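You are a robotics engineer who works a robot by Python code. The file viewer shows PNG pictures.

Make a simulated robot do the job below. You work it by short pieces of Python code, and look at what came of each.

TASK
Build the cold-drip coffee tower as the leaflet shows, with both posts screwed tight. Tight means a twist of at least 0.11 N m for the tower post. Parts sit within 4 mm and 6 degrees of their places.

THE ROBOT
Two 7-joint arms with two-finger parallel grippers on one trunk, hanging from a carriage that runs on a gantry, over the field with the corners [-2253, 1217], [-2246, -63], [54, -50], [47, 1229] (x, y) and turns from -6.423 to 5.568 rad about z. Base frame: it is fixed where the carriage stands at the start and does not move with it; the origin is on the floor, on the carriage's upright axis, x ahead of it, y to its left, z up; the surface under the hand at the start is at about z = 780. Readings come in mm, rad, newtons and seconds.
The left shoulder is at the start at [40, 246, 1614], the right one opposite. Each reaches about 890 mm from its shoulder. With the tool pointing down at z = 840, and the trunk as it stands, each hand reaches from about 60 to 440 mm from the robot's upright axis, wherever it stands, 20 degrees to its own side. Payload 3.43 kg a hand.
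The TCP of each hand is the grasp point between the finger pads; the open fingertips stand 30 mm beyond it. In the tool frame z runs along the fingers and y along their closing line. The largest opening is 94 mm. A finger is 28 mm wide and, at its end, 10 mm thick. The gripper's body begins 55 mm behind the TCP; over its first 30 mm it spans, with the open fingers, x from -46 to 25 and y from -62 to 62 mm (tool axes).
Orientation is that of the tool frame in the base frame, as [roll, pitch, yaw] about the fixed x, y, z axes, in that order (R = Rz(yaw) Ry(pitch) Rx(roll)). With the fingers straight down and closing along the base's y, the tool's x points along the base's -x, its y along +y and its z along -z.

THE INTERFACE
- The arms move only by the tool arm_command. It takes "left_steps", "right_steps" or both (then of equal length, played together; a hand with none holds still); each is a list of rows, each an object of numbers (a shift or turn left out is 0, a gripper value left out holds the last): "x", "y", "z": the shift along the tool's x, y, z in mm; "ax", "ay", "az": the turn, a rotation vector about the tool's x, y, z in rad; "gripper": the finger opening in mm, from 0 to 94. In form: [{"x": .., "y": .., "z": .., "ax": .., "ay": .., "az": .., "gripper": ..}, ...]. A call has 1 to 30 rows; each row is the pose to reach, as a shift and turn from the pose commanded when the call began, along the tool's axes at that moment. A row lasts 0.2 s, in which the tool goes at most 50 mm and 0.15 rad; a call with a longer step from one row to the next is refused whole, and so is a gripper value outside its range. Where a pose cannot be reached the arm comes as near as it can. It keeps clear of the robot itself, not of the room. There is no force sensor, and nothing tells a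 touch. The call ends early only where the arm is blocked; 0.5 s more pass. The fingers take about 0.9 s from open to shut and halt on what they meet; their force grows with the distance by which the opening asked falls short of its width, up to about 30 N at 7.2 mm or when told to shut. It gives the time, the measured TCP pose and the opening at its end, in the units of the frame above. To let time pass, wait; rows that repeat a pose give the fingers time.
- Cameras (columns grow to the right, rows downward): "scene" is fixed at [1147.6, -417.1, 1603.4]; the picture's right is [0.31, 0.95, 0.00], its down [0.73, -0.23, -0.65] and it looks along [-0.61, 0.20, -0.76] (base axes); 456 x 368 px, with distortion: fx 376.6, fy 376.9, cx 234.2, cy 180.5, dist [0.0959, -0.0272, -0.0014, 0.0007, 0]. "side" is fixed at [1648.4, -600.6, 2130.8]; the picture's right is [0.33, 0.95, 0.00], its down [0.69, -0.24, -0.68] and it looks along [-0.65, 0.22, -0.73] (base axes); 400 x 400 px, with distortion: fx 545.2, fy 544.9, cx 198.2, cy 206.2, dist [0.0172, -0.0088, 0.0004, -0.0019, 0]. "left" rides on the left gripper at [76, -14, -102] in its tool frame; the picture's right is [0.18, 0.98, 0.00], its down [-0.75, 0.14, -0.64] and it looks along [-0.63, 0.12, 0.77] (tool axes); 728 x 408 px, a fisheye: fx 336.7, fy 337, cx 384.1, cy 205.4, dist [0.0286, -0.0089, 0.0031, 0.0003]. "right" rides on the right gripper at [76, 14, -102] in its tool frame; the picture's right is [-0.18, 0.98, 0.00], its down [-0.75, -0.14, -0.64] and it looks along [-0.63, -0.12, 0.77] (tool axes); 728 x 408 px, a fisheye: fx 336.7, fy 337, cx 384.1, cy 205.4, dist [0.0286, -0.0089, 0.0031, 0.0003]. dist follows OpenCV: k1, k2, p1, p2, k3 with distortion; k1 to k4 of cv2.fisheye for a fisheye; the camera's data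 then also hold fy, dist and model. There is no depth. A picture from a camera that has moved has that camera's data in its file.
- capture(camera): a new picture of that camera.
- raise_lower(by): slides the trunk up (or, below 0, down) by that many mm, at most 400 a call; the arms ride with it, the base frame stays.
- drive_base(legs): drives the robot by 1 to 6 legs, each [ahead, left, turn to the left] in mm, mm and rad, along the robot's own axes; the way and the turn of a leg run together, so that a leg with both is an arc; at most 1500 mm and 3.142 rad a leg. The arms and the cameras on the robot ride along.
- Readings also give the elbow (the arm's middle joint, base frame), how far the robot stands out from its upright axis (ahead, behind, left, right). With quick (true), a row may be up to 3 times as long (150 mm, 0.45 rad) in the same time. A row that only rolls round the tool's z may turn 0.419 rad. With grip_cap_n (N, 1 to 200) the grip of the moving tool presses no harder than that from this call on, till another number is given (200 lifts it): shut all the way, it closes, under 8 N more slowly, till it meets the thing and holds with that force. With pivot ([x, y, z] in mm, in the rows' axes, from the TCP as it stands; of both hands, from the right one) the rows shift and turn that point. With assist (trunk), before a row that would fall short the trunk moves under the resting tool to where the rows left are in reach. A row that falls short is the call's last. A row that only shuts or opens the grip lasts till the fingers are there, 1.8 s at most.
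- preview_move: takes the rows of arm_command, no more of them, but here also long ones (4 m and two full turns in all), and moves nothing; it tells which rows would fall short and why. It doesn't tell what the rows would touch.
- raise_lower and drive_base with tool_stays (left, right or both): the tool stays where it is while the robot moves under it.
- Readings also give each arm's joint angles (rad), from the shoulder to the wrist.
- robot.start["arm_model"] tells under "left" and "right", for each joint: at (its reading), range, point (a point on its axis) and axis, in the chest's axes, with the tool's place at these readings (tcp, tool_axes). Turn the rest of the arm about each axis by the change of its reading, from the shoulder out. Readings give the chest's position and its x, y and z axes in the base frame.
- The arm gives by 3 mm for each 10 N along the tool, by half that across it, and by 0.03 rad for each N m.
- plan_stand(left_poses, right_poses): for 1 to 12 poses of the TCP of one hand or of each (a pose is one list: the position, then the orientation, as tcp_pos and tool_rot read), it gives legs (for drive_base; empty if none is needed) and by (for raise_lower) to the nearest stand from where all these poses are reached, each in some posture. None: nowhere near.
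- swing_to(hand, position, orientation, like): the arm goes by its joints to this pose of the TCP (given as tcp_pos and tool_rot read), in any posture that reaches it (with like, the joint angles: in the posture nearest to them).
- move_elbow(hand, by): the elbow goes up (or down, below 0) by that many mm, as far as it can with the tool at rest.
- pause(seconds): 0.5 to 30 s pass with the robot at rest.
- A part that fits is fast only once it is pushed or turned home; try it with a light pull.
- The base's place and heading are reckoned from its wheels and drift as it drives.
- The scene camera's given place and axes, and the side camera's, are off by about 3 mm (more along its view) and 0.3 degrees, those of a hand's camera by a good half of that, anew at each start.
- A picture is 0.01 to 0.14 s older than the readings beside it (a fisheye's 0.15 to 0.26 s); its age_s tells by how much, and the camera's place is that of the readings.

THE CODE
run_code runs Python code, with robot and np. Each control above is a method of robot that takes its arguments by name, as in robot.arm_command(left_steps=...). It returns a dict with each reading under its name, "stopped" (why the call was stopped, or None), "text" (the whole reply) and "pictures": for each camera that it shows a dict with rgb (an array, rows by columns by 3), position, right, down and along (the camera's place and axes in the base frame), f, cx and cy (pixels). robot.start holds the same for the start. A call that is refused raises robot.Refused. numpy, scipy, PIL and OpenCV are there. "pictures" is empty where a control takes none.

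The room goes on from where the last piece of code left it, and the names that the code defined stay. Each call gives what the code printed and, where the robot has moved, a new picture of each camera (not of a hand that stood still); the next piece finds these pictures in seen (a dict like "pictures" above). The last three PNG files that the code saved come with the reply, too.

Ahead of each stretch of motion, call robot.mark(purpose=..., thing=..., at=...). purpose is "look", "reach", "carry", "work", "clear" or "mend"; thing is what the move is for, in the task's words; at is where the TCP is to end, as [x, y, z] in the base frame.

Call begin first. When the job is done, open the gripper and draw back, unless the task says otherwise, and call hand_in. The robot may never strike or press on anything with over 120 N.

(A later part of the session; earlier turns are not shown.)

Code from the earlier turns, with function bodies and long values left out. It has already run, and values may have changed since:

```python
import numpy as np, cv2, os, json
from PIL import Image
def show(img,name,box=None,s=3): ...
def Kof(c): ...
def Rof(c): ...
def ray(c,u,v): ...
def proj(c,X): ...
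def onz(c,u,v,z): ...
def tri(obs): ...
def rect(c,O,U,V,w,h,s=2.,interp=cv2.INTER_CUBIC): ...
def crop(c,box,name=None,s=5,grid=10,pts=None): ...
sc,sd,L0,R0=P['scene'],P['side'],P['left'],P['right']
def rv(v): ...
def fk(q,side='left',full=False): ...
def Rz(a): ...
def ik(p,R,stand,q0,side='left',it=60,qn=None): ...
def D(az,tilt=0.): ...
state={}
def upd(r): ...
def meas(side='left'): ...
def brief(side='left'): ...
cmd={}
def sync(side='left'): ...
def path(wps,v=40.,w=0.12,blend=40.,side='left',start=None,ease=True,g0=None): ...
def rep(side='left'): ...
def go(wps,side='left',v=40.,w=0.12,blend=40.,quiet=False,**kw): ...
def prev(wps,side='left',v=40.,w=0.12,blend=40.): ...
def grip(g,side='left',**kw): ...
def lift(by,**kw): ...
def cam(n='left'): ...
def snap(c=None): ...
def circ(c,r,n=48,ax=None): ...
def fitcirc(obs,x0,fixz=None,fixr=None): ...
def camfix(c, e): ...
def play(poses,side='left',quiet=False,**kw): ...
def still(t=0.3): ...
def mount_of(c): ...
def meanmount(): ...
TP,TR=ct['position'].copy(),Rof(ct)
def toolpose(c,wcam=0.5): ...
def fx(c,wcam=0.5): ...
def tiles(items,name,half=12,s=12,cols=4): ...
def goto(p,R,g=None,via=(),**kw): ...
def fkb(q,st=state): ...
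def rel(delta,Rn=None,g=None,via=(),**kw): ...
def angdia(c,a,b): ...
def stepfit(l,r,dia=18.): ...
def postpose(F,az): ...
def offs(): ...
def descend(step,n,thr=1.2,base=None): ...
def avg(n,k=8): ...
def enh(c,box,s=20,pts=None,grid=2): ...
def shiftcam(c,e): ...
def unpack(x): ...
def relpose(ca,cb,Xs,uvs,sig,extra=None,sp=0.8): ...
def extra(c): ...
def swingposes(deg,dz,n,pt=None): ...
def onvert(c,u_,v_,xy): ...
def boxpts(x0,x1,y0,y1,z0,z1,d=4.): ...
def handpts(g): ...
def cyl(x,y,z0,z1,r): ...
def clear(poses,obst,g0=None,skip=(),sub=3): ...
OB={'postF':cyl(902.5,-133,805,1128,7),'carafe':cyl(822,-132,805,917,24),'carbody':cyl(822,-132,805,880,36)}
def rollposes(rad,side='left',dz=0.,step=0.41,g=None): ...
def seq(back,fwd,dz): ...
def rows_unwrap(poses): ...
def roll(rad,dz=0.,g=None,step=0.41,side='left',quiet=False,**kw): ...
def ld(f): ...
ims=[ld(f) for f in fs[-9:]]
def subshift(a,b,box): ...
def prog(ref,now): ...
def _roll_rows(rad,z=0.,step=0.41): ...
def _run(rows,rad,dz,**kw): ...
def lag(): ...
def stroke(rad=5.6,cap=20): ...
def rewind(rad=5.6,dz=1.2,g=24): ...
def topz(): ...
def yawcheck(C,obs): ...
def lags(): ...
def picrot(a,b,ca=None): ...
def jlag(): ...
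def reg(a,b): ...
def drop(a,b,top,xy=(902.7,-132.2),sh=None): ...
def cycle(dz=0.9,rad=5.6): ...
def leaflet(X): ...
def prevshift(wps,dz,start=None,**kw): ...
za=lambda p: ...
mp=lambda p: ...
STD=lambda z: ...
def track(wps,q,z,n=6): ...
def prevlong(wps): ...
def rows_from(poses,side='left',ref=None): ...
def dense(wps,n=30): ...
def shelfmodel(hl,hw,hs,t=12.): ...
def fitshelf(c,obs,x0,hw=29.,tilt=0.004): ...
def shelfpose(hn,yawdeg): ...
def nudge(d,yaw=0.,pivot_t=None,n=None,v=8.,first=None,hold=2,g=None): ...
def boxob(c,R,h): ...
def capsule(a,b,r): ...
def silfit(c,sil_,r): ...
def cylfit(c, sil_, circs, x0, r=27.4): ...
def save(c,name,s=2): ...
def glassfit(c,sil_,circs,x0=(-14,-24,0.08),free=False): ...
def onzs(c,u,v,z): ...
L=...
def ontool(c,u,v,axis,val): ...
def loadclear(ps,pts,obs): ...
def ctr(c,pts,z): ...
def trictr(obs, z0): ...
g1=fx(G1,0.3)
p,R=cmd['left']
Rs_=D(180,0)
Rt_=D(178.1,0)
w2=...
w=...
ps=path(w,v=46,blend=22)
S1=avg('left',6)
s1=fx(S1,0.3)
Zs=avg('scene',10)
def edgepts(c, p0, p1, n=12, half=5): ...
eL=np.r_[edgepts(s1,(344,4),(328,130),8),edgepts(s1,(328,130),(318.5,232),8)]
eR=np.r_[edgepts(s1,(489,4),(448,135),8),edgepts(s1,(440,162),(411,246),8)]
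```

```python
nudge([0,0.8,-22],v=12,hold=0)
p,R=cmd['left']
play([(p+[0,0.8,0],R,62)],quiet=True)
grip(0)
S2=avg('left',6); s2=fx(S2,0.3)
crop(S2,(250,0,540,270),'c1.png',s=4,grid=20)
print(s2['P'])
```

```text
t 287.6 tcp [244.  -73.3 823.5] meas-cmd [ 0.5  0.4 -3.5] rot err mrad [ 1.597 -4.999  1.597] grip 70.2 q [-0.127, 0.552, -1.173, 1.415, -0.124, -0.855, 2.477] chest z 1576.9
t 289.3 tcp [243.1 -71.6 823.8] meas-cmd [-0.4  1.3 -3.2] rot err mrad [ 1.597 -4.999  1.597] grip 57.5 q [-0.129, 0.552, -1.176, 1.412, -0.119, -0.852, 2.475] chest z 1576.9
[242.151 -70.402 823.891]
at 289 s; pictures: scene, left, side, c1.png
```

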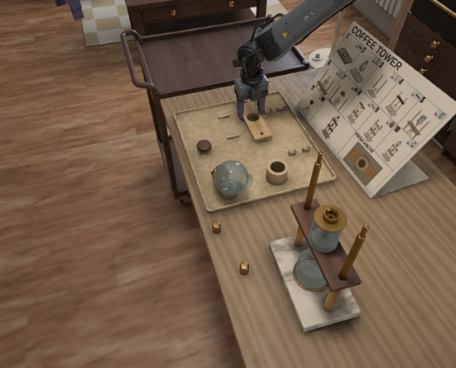

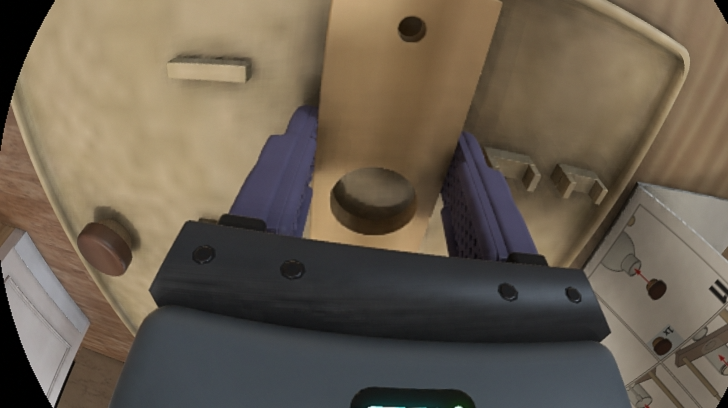

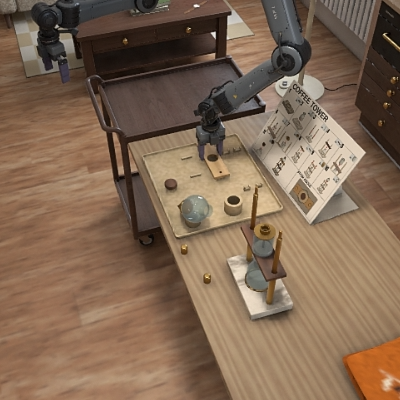

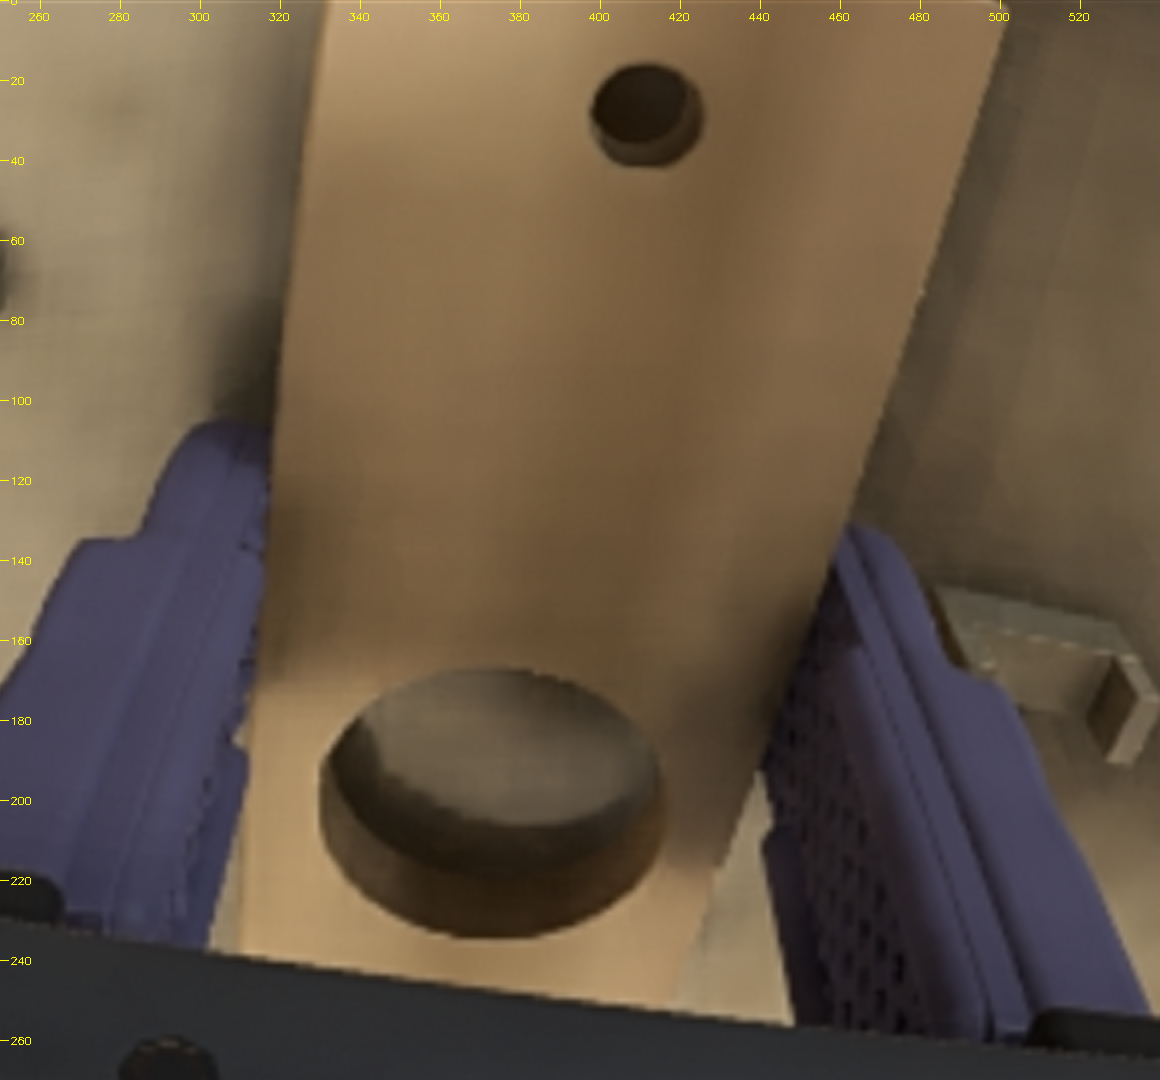

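```python
def tc(c):
    d=dict(c); d['position']=TP.copy(); d['right'],d['down'],d['along']=TR; d['P']=np.zeros(3); d['R']=np.eye(3); return d
t2=tc(S2)
eL=np.r_[edgepts(s2,(331.5,5),(319.5,100),8),edgepts(s2,(313,190),(310.5,232),3,2)]; eR=np.r_[edgepts(s2,(500,10),(464,120),8),edgepts(s2,(436,198),(420,246),4,3)]
for z in (19,20.5,22):
    A=np.array([onz(t2,*u,z) for u in eL]); B=np.array([onz(t2,*u,z) for u in eR])
    a=np.polyfit(A[:,0],A[:,1],1); b_=np.polyfit(B[:,0],B[:,1],1); print(z,a,b_,b_[1]-a[1])
    print(fitcirc([(t2,[(330,200),(416.5,201),(374,166.7),(373,234.7),(343,177),(404,177),(343,224.5),(403,225)])],[-25,0,z,20],fixz=z),fitcirc([(t2,[(397.5,29),(426,29),(411.7,15.8),(411.7,42)])],[55,0,z,4],fixz=z))
p,R=cmd['left']
hN=np.array([54.3,0,20.5])
Ptar=np.array([741.7,-127,0])-Rt_@[hN[0],0,0]; print(Ptar)
w=[(p+[0,0,60],R,None),([400,-90,1060],D(172),None),([600,-122,1178],D(174),None),([Ptar[0]-15,Ptar[1]-1.5,1178],Rt_,None),([Ptar[0],Ptar[1]-1.5,1172],Rt_,None),([Ptar[0],Ptar[1]-1.5,1161],Rt_,None)]
ps=path(w,v=40,blend=25); clear(ps,OB)
shp=boxpts(-125,73,-29,29,20,32,4)
loadclear(ps,shp,['postN','postF','glass','globe','gneck','ring','leaflet']); prev(w)
```

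```text
19 [ -0.001 -28.868] [ 0.001 28.843] 57.711389737306696
(array([-25.5  ,   0.017,  19.   ,  20.412]), 0.22282518859846456) (array([54.921,  0.085, 19.   ,  4.884]), 0.09684320781732002)
20.5 [ -0.001 -29.06 ] [ 0.001 29.367] 58.42697202803201
(array([-26.74 ,   0.184,  20.5  ,  20.665]), 0.22557964431588476) (array([54.675,  0.252, 20.5  ,  4.945]), 0.09804033590331565)
22 [ -0.001 -29.251] [ 0.001 29.892] 59.14255431875735
(array([-27.98 ,   0.35 ,  22.   ,  20.917]), 0.22833409937475133) (array([54.43 ,  0.42 , 22.   ,  5.005]), 0.09923746399627531)
[ 795.97 -128.8     0.  ]
{('fing', 'cradle'): (8.2, 0), ('fing', 'table'): (18.3, 0), ('fing', 'postN'): (32.6, 17), ('fing', 'glass'): (84.0, 19), ('body', 'cradle'): (87.3, 0), ('fing', 'postF'): (90.1, 19)}
{'postN': (7.0, 19), 'postF': (7.0, 19), 'glass': (82.0, 19), 'globe': (118.2, 4), 'gneck': (131.2, 6), 'ring': (100.3, 3), 'leaflet': (128.4, 0)}
20 every row is in reach
at 289 s; pictures: scene, side
```

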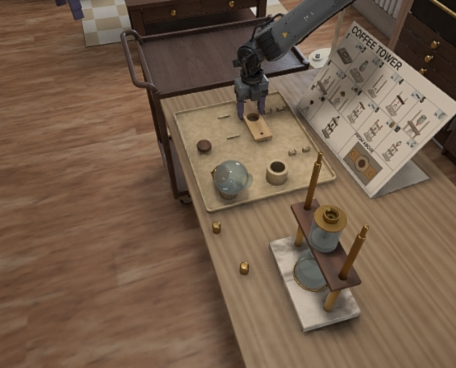

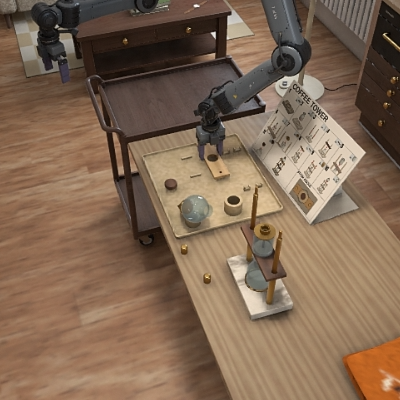

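```python
w[2]=([565,-120,1180],D(174),None)
ps=path(w,v=40,blend=25)
robot.mark(purpose='carry',thing='light shelf',at=[796,-129,1124])
play(ps+[ps[-1]]*2)
S3=avg('left',6); s3=fx(S3,0.3); Zs=avg('scene',12); Zd=avg('side',12)
crop(S3,(300,0,520,260),'c1.png',s=5,grid=10); crop(Zs,(290,120,400,260),'c2.png',s=8,grid=10); crop(S3,(385,5,440,60),'c3.png',s=16,grid=5)
print(s3['P'],s3['R'])
```

```text
NOTE None ['left hand out of reach, approached as far as the arm can: row 10 (row 10: joint 5, 7 at its end (1 is at the shoulder); short by 20.0 mm and 0.0 rad)']
Traceback (most recent call last):
  File "code161", line 4, in <module>
    play(ps+[ps[-1]]*2)
    ~~~~^^^^^^^^^^^^^^^
  File "code18", line 9, in play
    if r['stopped'] or any('short' in e for e in extra): raise RuntimeError('move fell short')
                                                         ^^^^^^^^^^^^^^^^^^^^^^^^^^^^^^^^^^^^^
RuntimeError: move fell short
at 292 s; pictures: scene, left, side
```

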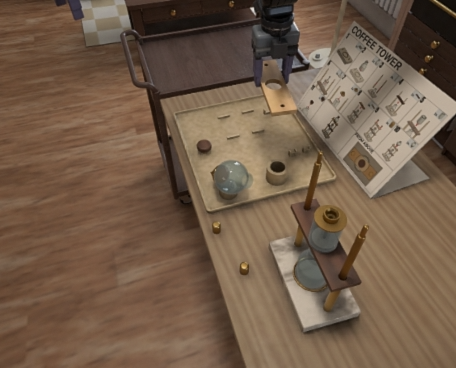

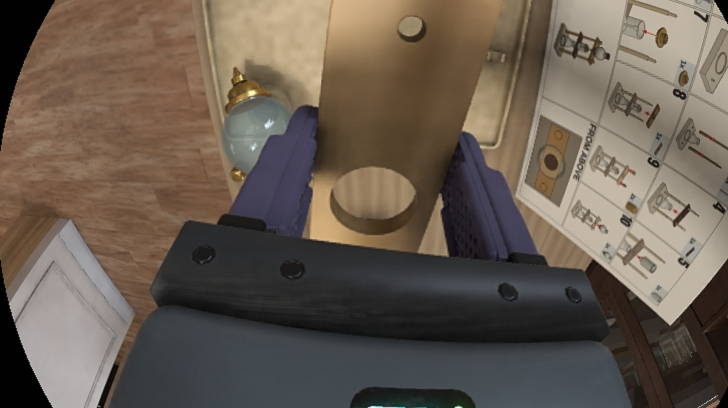

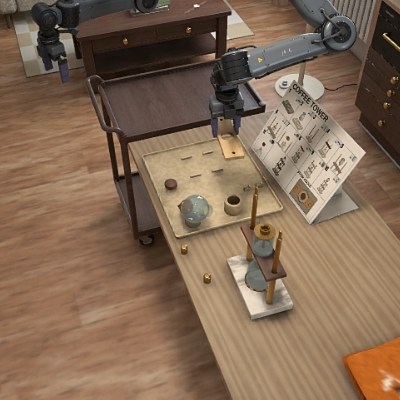

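```python
sync(); rep(); print(cmd['left'][1], np.degrees(np.arctan2(cmd['left'][1][1,0],cmd['left'][1][0,0])))
for w in ([([565,-120,1175],D(165),None),([Ptar[0]-15,Ptar[1]-1.5,1178],Rt_,None),([Ptar[0],Ptar[1]-1.5,1172],Rt_,None),([Ptar[0],Ptar[1]-1.5,1161],Rt_,None)],
          [([590,-120,1175],D(172),None),([Ptar[0]-15,Ptar[1]-1.5,1178],Rt_,None),([Ptar[0],Ptar[1]-1.5,1172],Rt_,None),([Ptar[0],Ptar[1]-1.5,1161],Rt_,None)],
          [([585,-120,1175],D(155),None),([Ptar[0]-15,Ptar[1]-1.5,1178],Rt_,None),([Ptar[0],Ptar[1]-1.5,1172],Rt_,None),([Ptar[0],Ptar[1]-1.5,1161],Rt_,None)]):
    prev(w,v=40,blend=25); loadclear(path(w,v=10,blend=25),shp,['postN','postF'])
```

```text
t 291.8 tcp [ 431.5  -92.8 1080.5] meas-cmd [0. 0. 0.] rot err mrad [0. 0. 0.] grip 57.5 q [-0.438, 0.869, -0.101, 2.183, -1.464, -0.864, 3.019] chest z 1576.8
[[-0.991  0.134 -0.001]
 [ 0.134  0.991 -0.001]
 [ 0.001 -0.002 -1.   ]] 172.28840899583855
12 every row is in reach
{'postN': (7.0, 42), 'postF': (7.0, 42)}
12 every row is in reach
{'postN': (7.0, 41), 'postF': (7.0, 41)}
12 every row is in reach
{'postN': (7.0, 42), 'postF': (7.0, 42)}
at 292 s; pictures: scene, side
```

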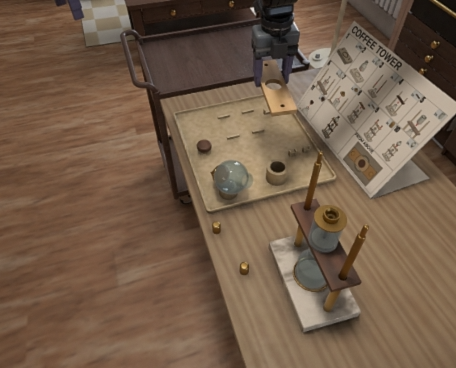

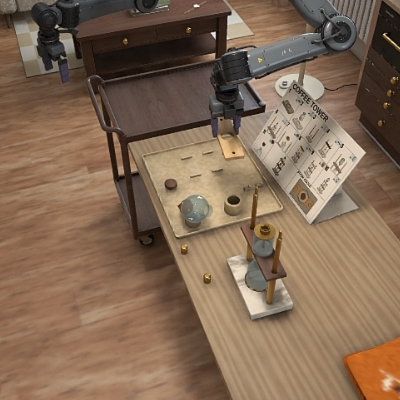

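```python
w=[([585,-120,1176],D(163),None),([Ptar[0]-15,Ptar[1],1177],Rt_,None),([Ptar[0],Ptar[1],1172],Rt_,None),([Ptar[0],Ptar[1],1164],Rt_,None)]
ps=path(w,v=38,blend=25); ps=ps+[ps[-1]]*2
t=robot.preview_move(left_steps=rows_from(ps))['text']; print(t); assert 'every row' in t
play(ps)
S3=avg('left',6); s3=fx(S3,0.3); Zs=avg('scene',12); Zd=avg('side',12)
crop(S3,(300,0,520,260),'c1.png',s=4,grid=10); crop(Zs,(290,120,400,260),'c2.png',s=8,grid=10); crop(S3,(385,5,440,60),'c3.png',s=16,grid=5)
print(s3['P'],s3['R'])
```

```text
every row is in reach
t 295.0 tcp [ 795.9 -129.  1164.9] meas-cmd [-0.07 -0.2   0.9 ] rot err mrad [-7.859 -7.738 -1.462] grip 57.5 q [0.483, 1.271, -0.585, 1.155, -1.377, -0.209, 2.402] chest z 1578.0
[ 796.105 -127.841 1163.437] [[-0.999  0.034  0.006]
 [ 0.034  0.999 -0.008]
 [-0.006 -0.008 -1.   ]]
at 295 s; pictures: scene, left, side, c1.png, c2.png, c3.png
```

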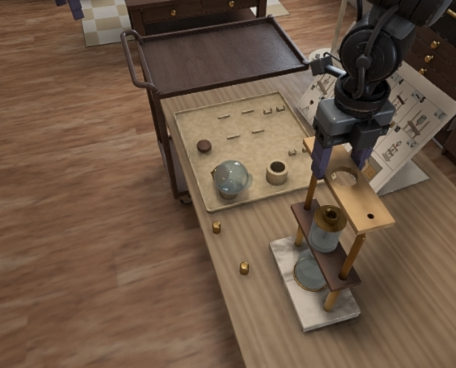

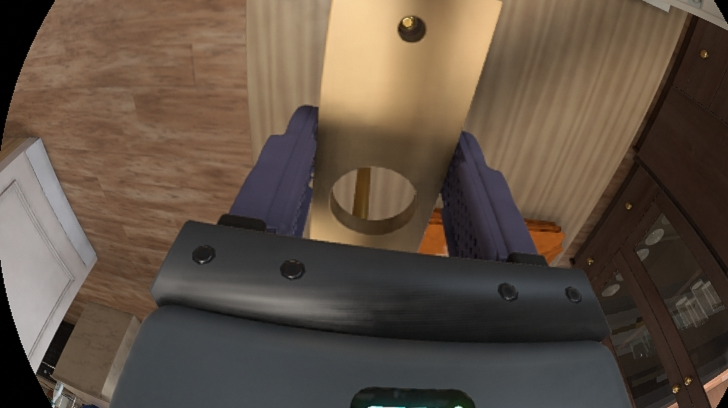

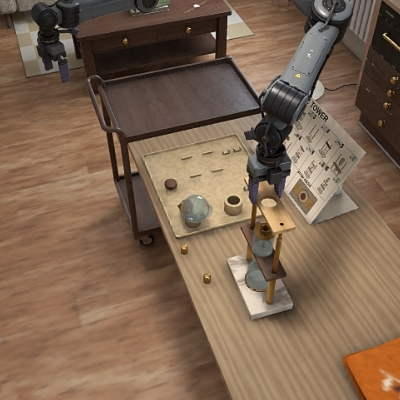

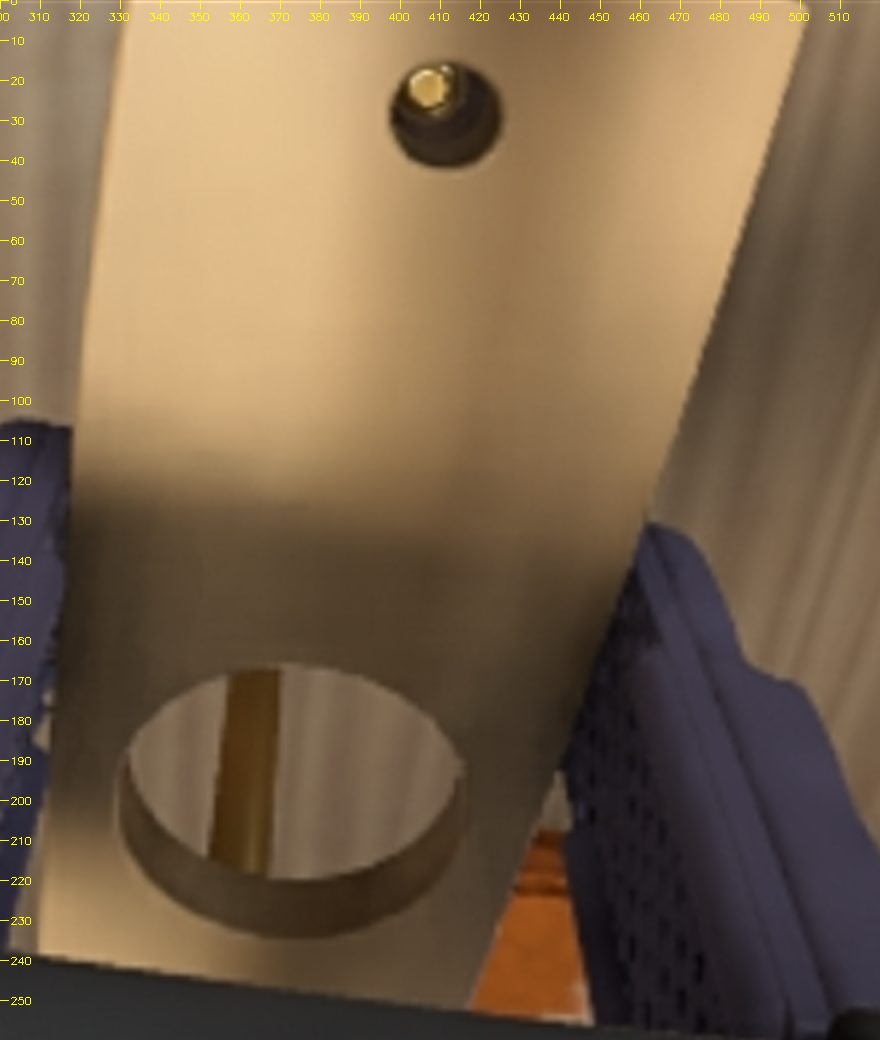

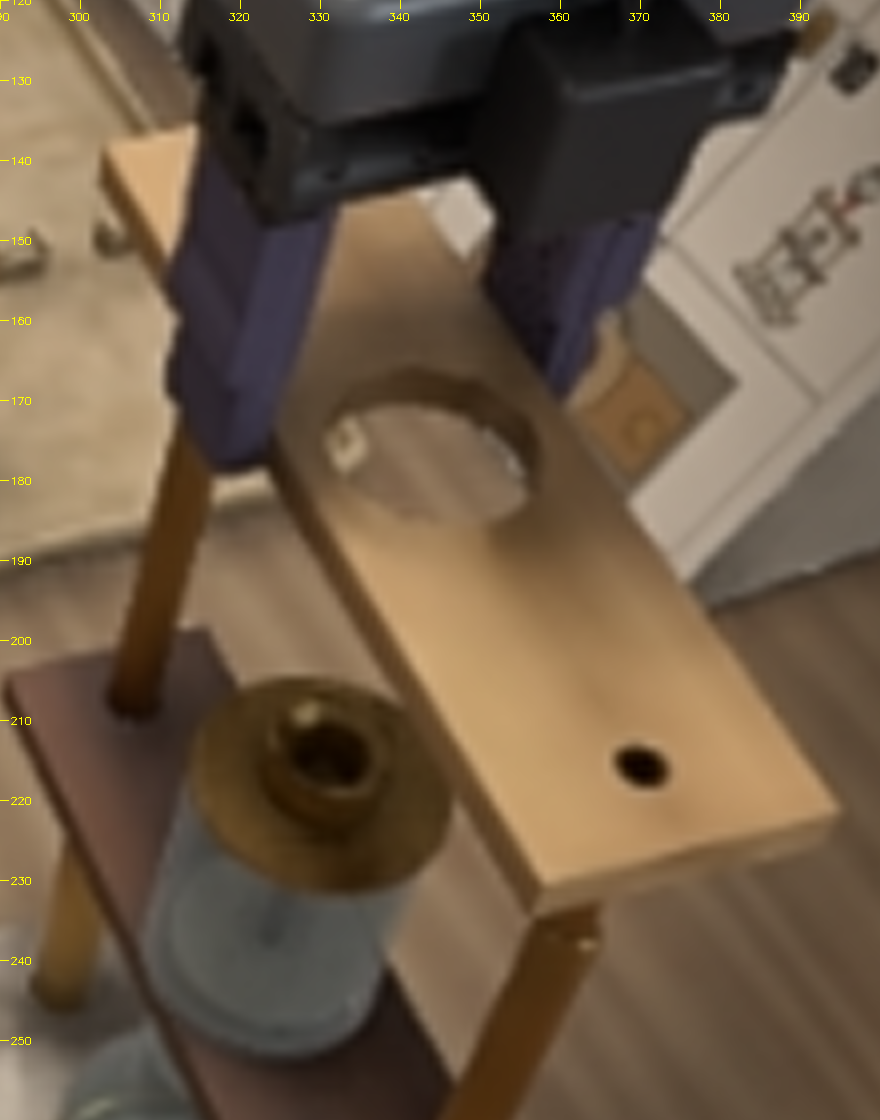

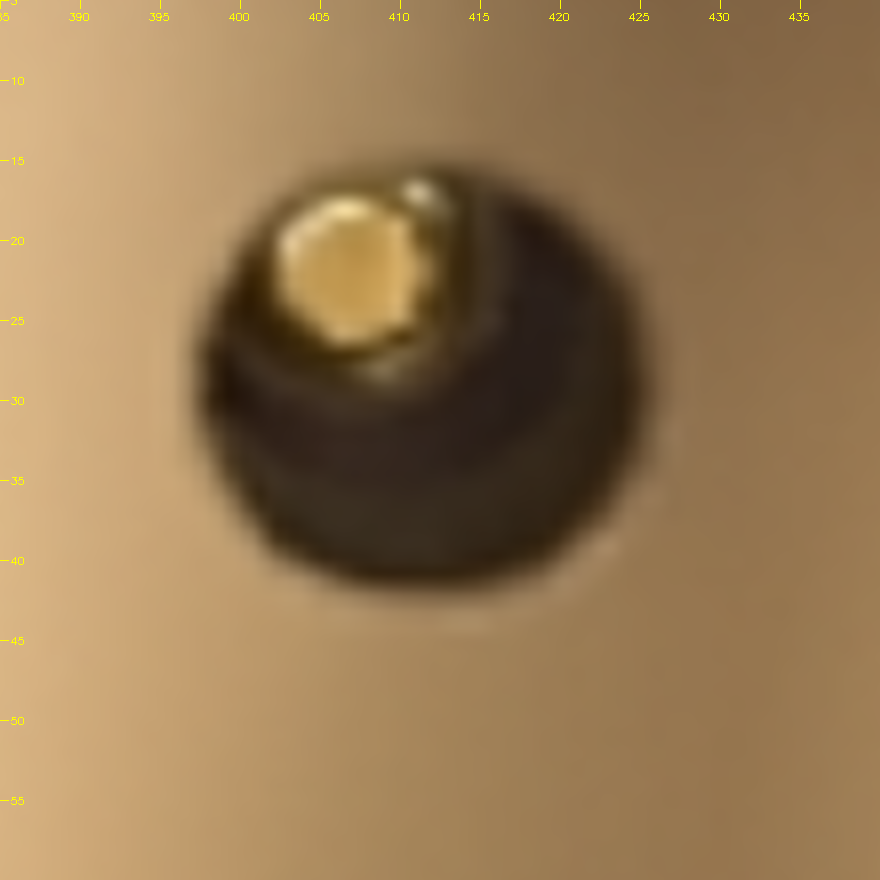

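```python
def shelfalign(c,tip_px,postL,postR,zt=1120.5):
    P_,R_=c['P'],c['R']
    HN=P_+R_@[54.9,0.1,30.8]; HF=P_+R_@[-106,0,30.8]
    tN=onz(c,*tip_px,zt)
    eL=edgepts(c,*postL,5,3); eR=edgepts(c,*postR,5,3); mid=(eL+eR)/2
    ys=[]
    for u in mid:
        o,d=ray(c,*u); X=o+d*((tN[0]+161.2-o[0])/d[0]); ys.append(X)
    print('holeN',HN,'tipN',tN,'d',(tN-HN)[:2]); print('holeF',HF,'postF',np.round(ys,1).tolist(),'dy',np.mean(ys,0)[1]-HF[1])
shelfalign(s3,(406.9,22.1),((356.5,171),(352.7,208)),((370,171),(368,208)))
def blob(c,u,v,r=6):
    im=c['rgb'].astype(float).sum(2); y,x=np.mgrid[int(v)-r:int(v)+r+1,int(u)-r:int(u)+r+1]; a=im[y,x]; bg=np.median(np.r_[a[0],a[-1],a[:,0],a[:,-1]]); w_=np.clip(bg-a-0.2*(bg-a.min()),0,None); return (x*w_).sum()/w_.sum(),(y*w_).sum()/w_.sum()
hb=blob(Zs,370.3,215.7); print(hb, onz(sc,*hb,s3['P'][2]-19.3+0.6),'tip',onz(sc,365.8,225.7,1120.5))
```

```text
holeN [ 741.412 -126.124 1132.318] tipN [ 742.811 -126.253 1120.5  ] d [ 1.399 -0.129]
holeF [ 902.213 -131.7   1133.255] postF [[904.0, -132.5, 1000.3], [904.0, -132.1, 1015.2], [904.0, -132.0, 1029.1], [904.0, -132.3, 1042.1], [904.0, -132.0, 1054.2]] dy -0.4703353062137978
(np.float64(370.1732031039339), np.float64(215.8329388501064)) [ 903.745 -130.138 1144.737] tip [ 904.778 -130.675 1120.5  ]
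at 295 s; pictures: none, as the robot has not moved
```

```python
b=offs()[2]
nudge([1.3,-0.3,-18],first=-5,v=4.5)
S4=avg('left',6); s4=fx(S4,0.3); Zs=avg('scene',12)
crop(S4,(300,0,520,260),'c1.png',s=4,grid=10); crop(Zs,(340,200,400,250),'c2.png',s=14,grid=10); crop(S4,(385,5,440,60),'c3.png',s=12,grid=5)
print(s4['P'])
```

```text
t 296.6 tcp [ 795.9 -128.7 1146.2] meas-cmd [-1.37  0.4   0.2 ] rot err mrad [-7.859 -7.738 -1.462] grip 57.5 q [0.478, 1.243, -0.599, 1.112, -1.342, -0.216, 2.368] chest z 1578.0
[ 795.651 -128.471 1146.169]
at 297 s; pictures: scene, left, side, c1.png, c2.png, c3.png
```

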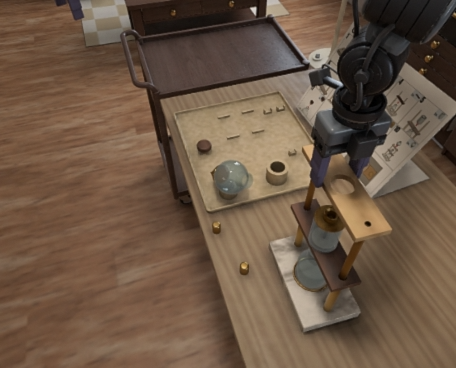

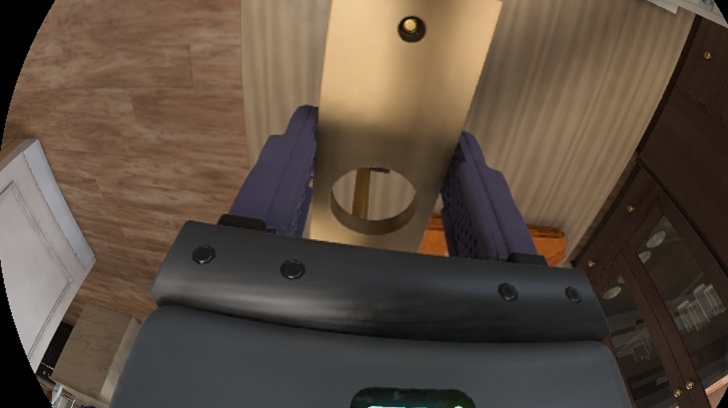

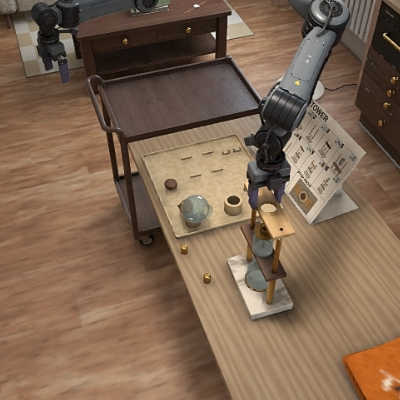

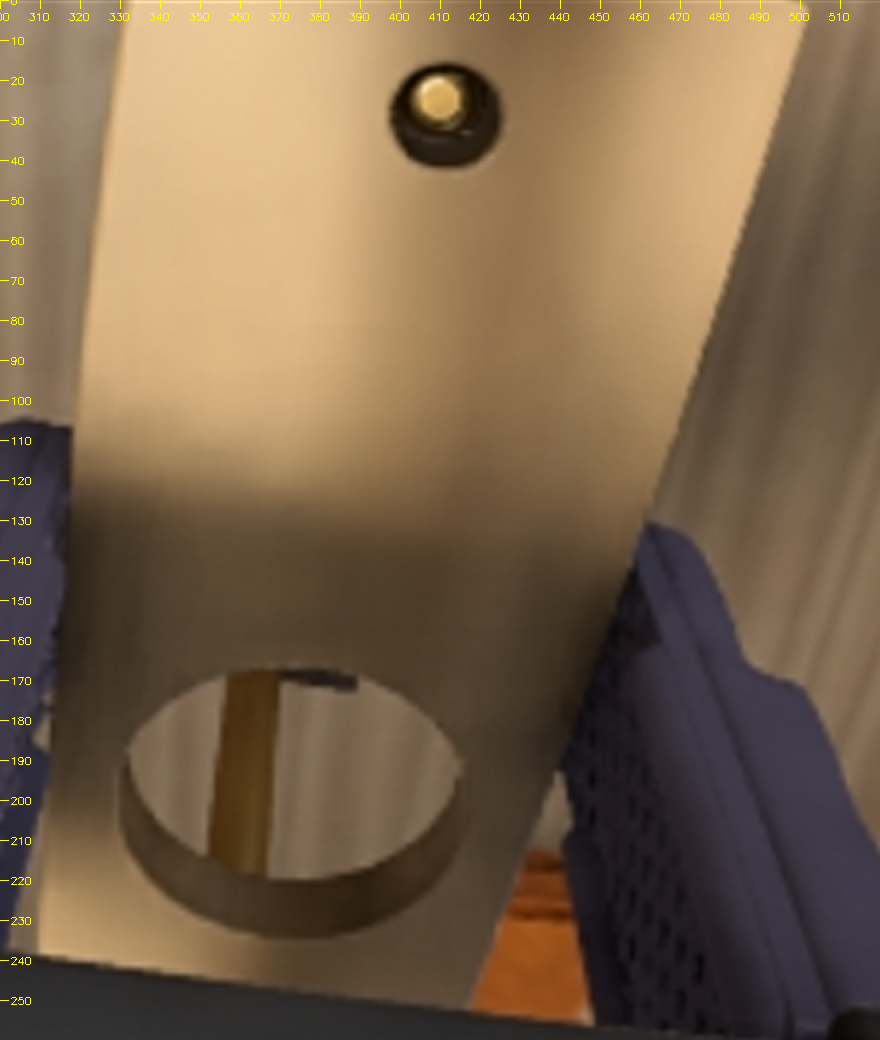

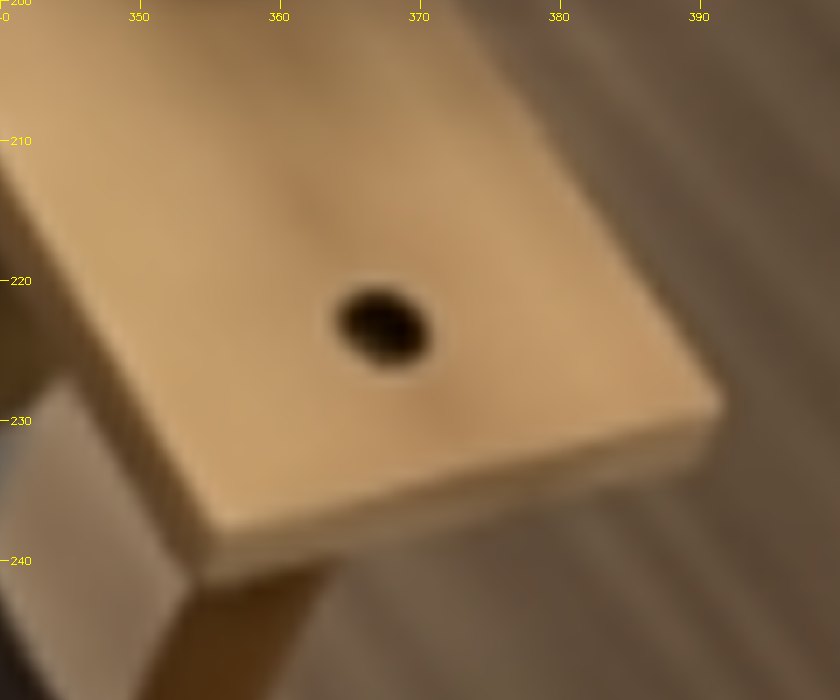

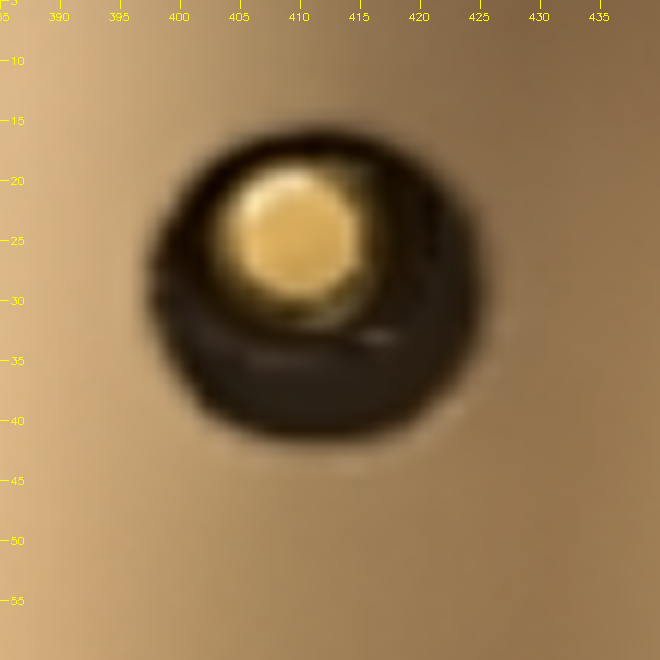

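```python
nudge([-0.3,-0.2,-18.5],v=7,hold=0)
b=offs()[2]
print(descend(1.8,6,thr=1.7,base=b))
S5=avg('left',6); s5=fx(S5,0.3); Zs=avg('scene',12)
crop(S5,(300,0,520,260),'c1.png',s=4,grid=10); crop(Zs,(290,130,400,270),'c2.png',s=8,grid=10)
print(s5['P'])
```

```text
t 297.9 tcp [ 796.9 -129.7 1126.4] meas-cmd [-0.07 -0.4  -1.1 ] rot err mrad [-7.859 -7.738 -1.462] grip 57.5 q [0.475, 1.21, -0.613, 1.068, -1.309, -0.227, 2.339] chest z 1578.0
z 1125.9 off [0.73 0.5  0.2 ] rot [-7.859 -7.738 -1.462]
z 1125.4 off [1.13 0.8  1.5 ] rot [-6.756 -4.777 -0.448]
True
[ 796.236 -128.609 1125.688]
at 299 s; pictures: scene, left, side, c1.png, c2.png
```

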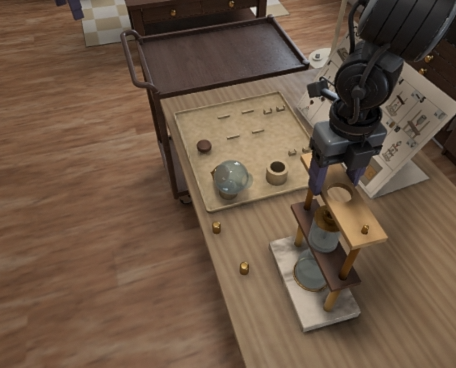

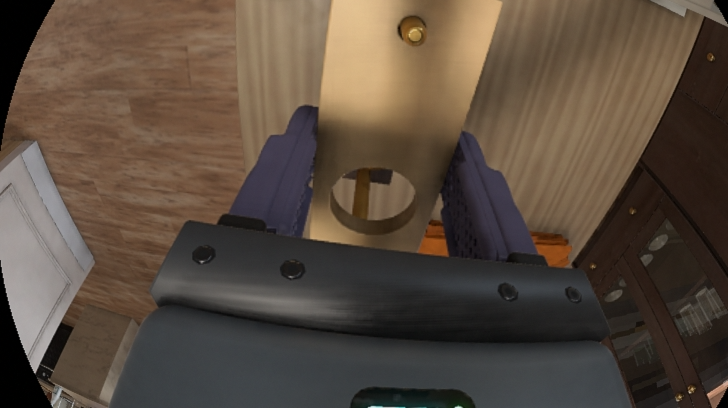

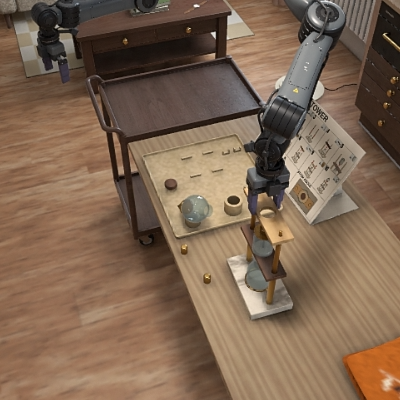

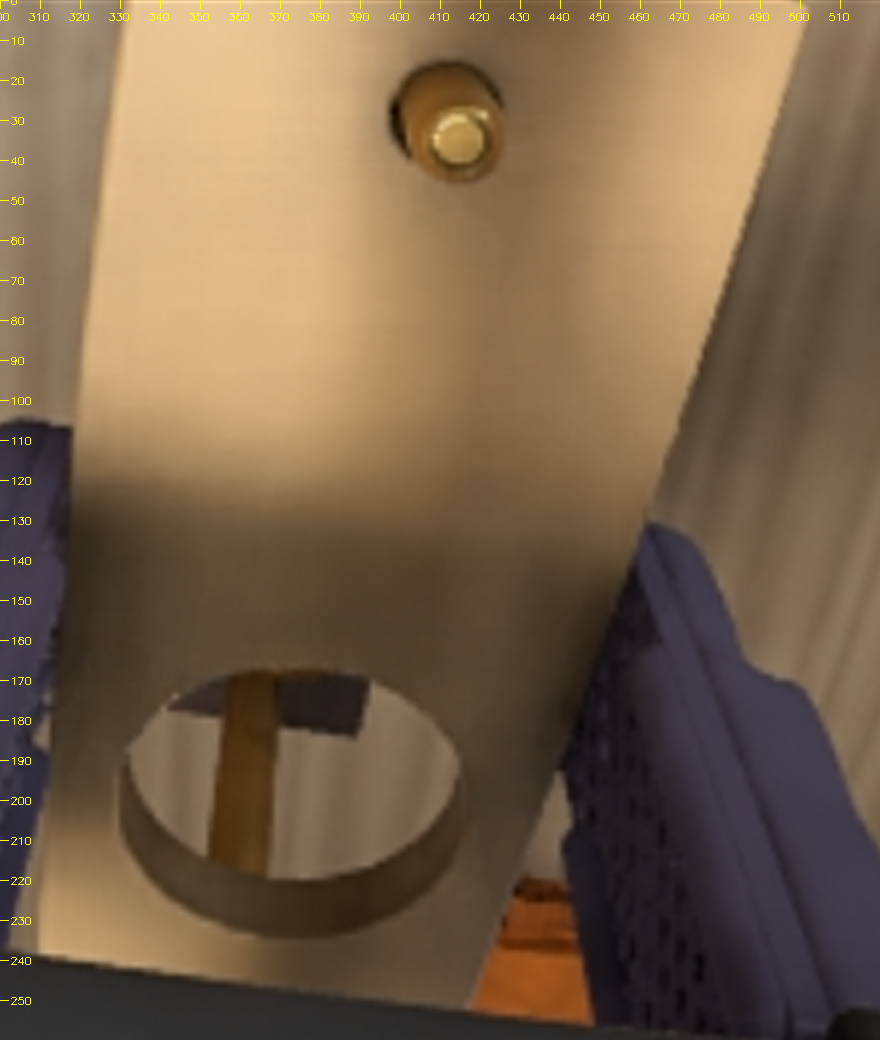

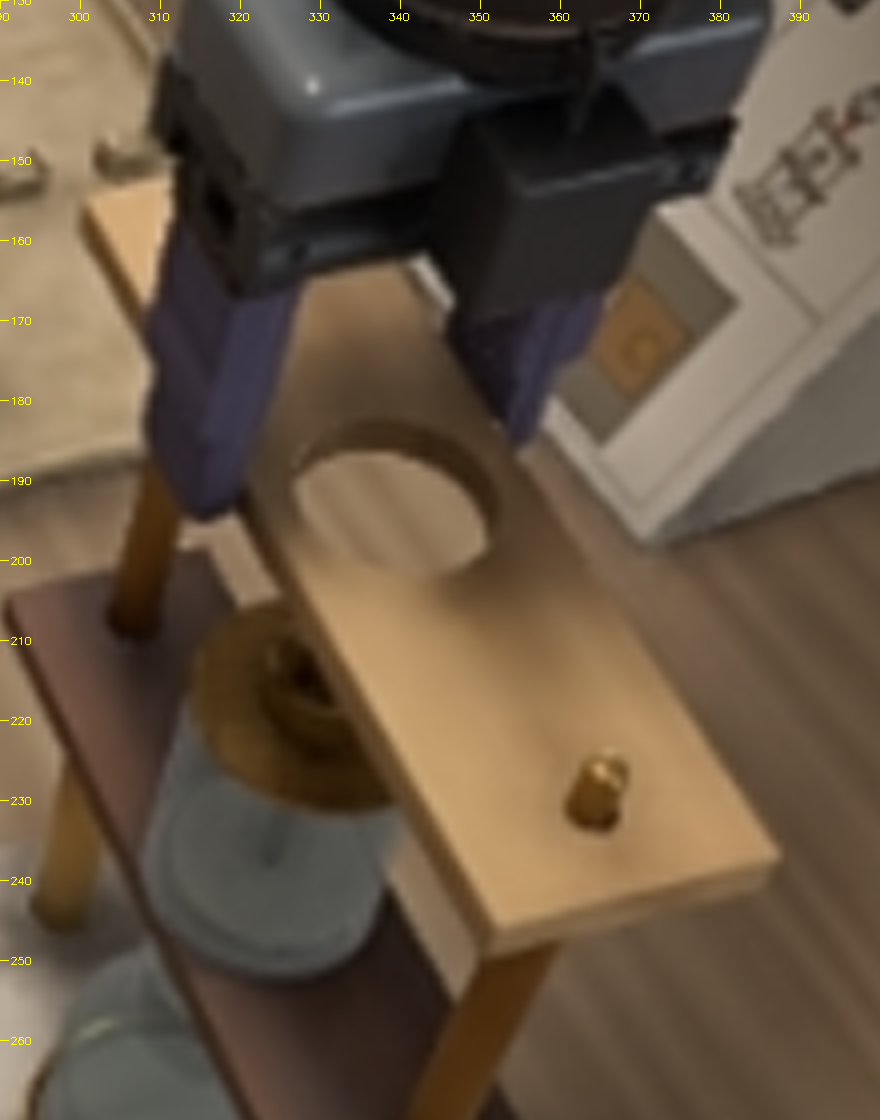

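```python
q0=np.array(state['left_joint angles'])
def reach(p,R,zs,q0=q0):
    out=[]
    for z in zs:
        best=None
        for qs in (np.array([0.7,1.1,-0.9,0.8,-1.2,-0.15,0.6]),np.array([0.4,0.4,-1.4,1.1,-0.6,-0.7,0.5]),q0):
            q,ep,er,el=ik(p,R,STD(z),qs)
            if best is None or ep+300*er<best[0]: best=(ep+300*er,q)
        out.append((z,round(best[0],1),round(best[1][3],2),round(best[1][4],2),round(best[1][6],2)))
    print(p,[tuple(float(v) for v in o) for o in out])
zs=[1400,1440,1480,1520,1578]
for p_,az in [([626,-298,822],60),([755,-268,822],60),([742,-127,1150],88),([742,-127,1170],88),([903,-132,1145],88),([903,-132,1170],88)]: reach(p_,D(az),zs)
crop(S2,(560,170,728,408),'c1.png',s=5,grid=0)
save(L0,'c2.png',2)
```

```text
[626, -298, 822] [(1400.0, 0.0, 1.05, -1.07, 0.68), (1440.0, 0.0, 0.87, -1.01, 0.54), (1480.0, 0.0, 0.62, -0.92, 0.39), (1520.0, 0.0, 0.4, -0.55, -0.58), (1578.0, 33.4, 0.05, 0.0, -1.33)]
[755, -268, 822] [(1400.0, 0.0, 0.4, -0.91, 0.54), (1440.0, 0.0, 0.25, -0.44, 1.1), (1480.0, 115.7, 0.35, -0.06, 1.54), (1520.0, 112.0, 0.07, -0.02, 1.58), (1578.0, 143.3, 0.07, -0.01, 1.6)]
[742, -127, 1150] [(1400.0, 121.5, 1.61, -1.45, 1.17), (1440.0, 44.3, 1.61, -1.45, 1.17), (1480.0, 0.0, 1.59, -1.41, 1.16), (1520.0, 0.0, 1.55, -1.31, 1.14), (1578.0, 0.0, 1.46, -1.19, 1.1)]
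[742, -127, 1170] [(1400.0, 164.8, 1.61, -1.45, 1.18), (1440.0, 81.1, 1.61, -1.45, 1.17), (1480.0, 11.1, 1.6, -1.45, 1.16), (1520.0, 0.0, 1.57, -1.36, 1.15), (1578.0, 0.0, 1.49, -1.23, 1.12)]
[903, -132, 1145] [(1400.0, 15.7, 0.11, -1.45, 0.02), (1440.0, 0.0, 0.19, -1.42, -0.03), (1480.0, 0.0, 0.27, -1.31, -0.13), (1520.0, 0.0, 0.33, -1.15, -0.28), (1578.0, 0.0, 0.32, -0.84, 0.97)]
[903, -132, 1170] [(1400.0, 21.9, 0.07, -1.45, 0.02), (1440.0, 8.2, 0.14, -1.45, 0.01), (1480.0, 0.0, 0.23, -1.39, -0.06), (1520.0, 0.0, 0.29, -1.26, -0.18), (1578.0, 0.0, 0.35, -0.98, 0.85)]
at 299 s; pictures: c1.png, c2.png
```

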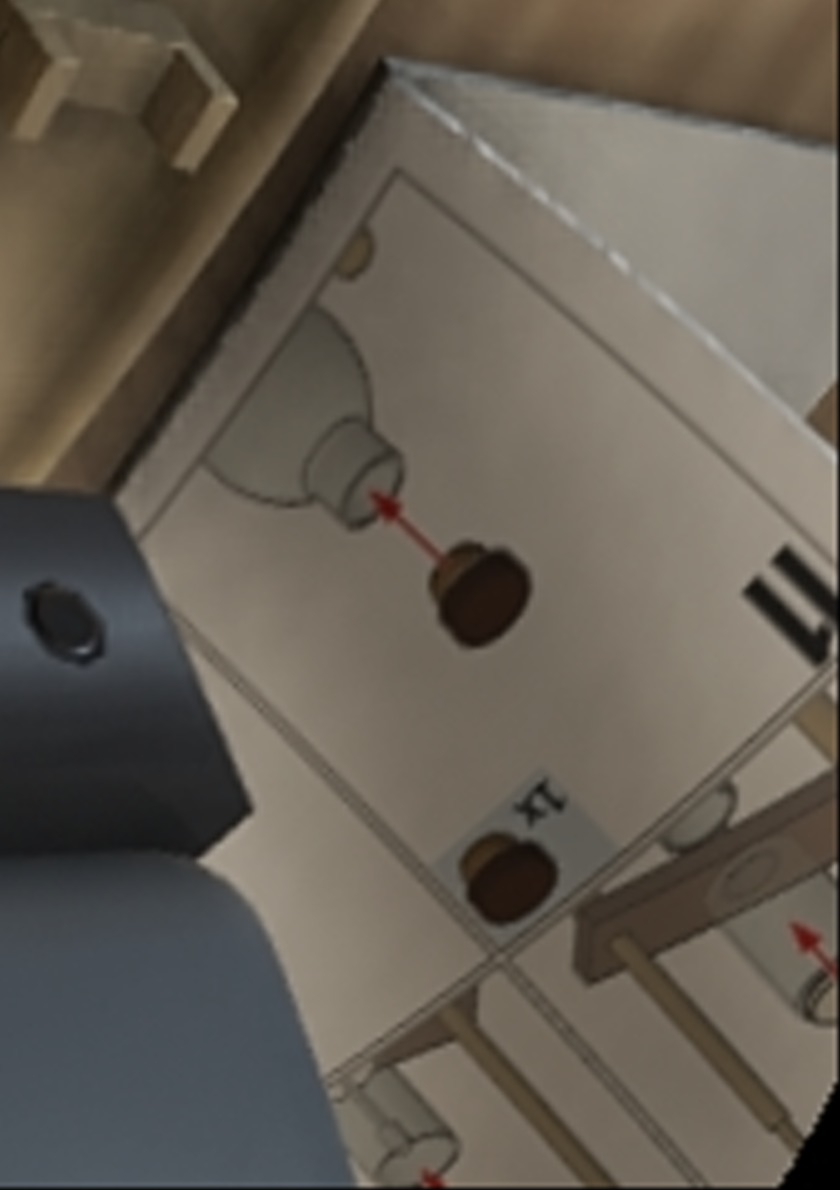

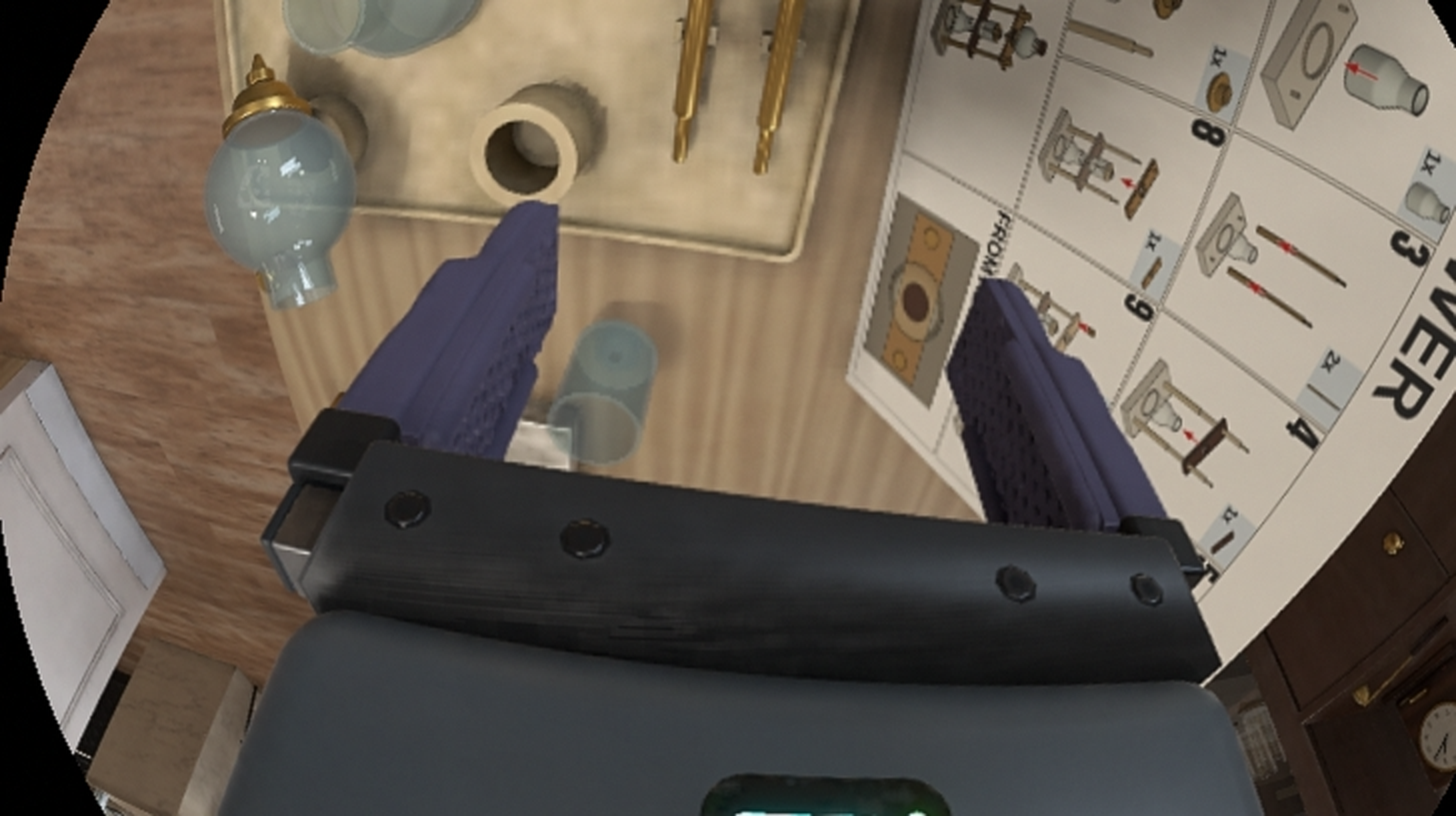

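```python
A0=np.array([220,95,786.]); A1=np.array([657,128,786.]); eu=(A1-A0)/np.linalg.norm(A1-A0)
nrm=np.array([-eu[1],eu[0],0]); ev=nrm*150+np.array([0,0,259.]); ev/=np.linalg.norm(ev)
def rect(c,u0,u1,v0,v1,s=3):
    U,V=np.meshgrid(np.arange(u0,u1,1/s),np.arange(v1,v0,-1/s)); X=A0+U[...,None]*eu+V[...,None]*ev
    uv=proj(c,X.reshape(-1,3)).reshape(*U.shape,2).astype(np.float32)
    return cv2.remap(c['rgb'],uv[...,0],uv[...,1],cv2.INTER_CUBIC)
best=[]
X9=A0+310*eu+135*ev
for k,_ in L:
    c=globals()[k]
    if c.get('model')!='fisheye' or k in('CT',): continue
    d=X9-np.array(c['position']); 
    if d@np.array(c['along'])/np.linalg.norm(d)<0.3: continue
    uv=proj(c,X9)
    if 30<uv[0]<700 and 10<uv[1]<398: best.append((round(np.linalg.norm(d)),k,np.round(uv).tolist()))
print(sorted(best))
ims=[rect(globals()[k],230,440,70,200,3) for _,k,_ in sorted(best)[:6]]
while len(ims)%2: ims.append(ims[0]*0)
Image.fromarray(np.vstack([np.hstack(ims[i:i+2]) for i in range(0,len(ims),2)])).save('c1.png')
```

```text
Traceback (most recent call last):
  File "code168", line 11, in <module>
    if c.get('model')!='fisheye' or k in('CT',): continue
       ^^^^^
AttributeError: 'numpy.ndarray' object has no attribute 'get'
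at 299 s; pictures: none, as the robot has not moved
```

```python
best=[]
for k,c in list(globals().items()):
    if not(isinstance(c,dict) and c.get('model')=='fisheye' and k[0].isupper() and k!='CT'): continue
    d=X9-np.array(c['position']); 
    if d@np.array(c['along'])/np.linalg.norm(d)<0.3: continue
    uv=proj(c,X9)
    if 30<uv[0]<700 and 10<uv[1]<398: best.append((round(np.linalg.norm(d)),k,np.round(uv).tolist()))
print(sorted(best))
ims=[rect(globals()[k],230,440,70,200,3) for _,k,_ in sorted(best)[:8]]
while len(ims)%2: ims.append(ims[0]*0)
Image.fromarray(np.vstack([np.hstack(ims[i:i+2]) for i in range(0,len(ims),2)])).save('c1.png')
```

```text
[(337, 'L0', [528.0, 167.0]), (337, 'L0s', [528.0, 167.0]), (499, 'C', [680.0, 145.0]), (500, 'V1', [89.0, 137.0]), (591, 'X3', [553.0, 289.0]), (593, 'X2', [549.0, 315.0]), (599, 'T7', [693.0, 194.0]), (601, 'T6', [693.0, 193.0]), (601, 'Tn', [694.0, 194.0]), (602, 'T3', [692.0, 191.0]), (603, 'T4', [693.0, 190.0]), (617, 'X1', [541.0, 295.0]), (624, 'T1', [96.0, 186.0])]
at 299 s; pictures: c1.png
```

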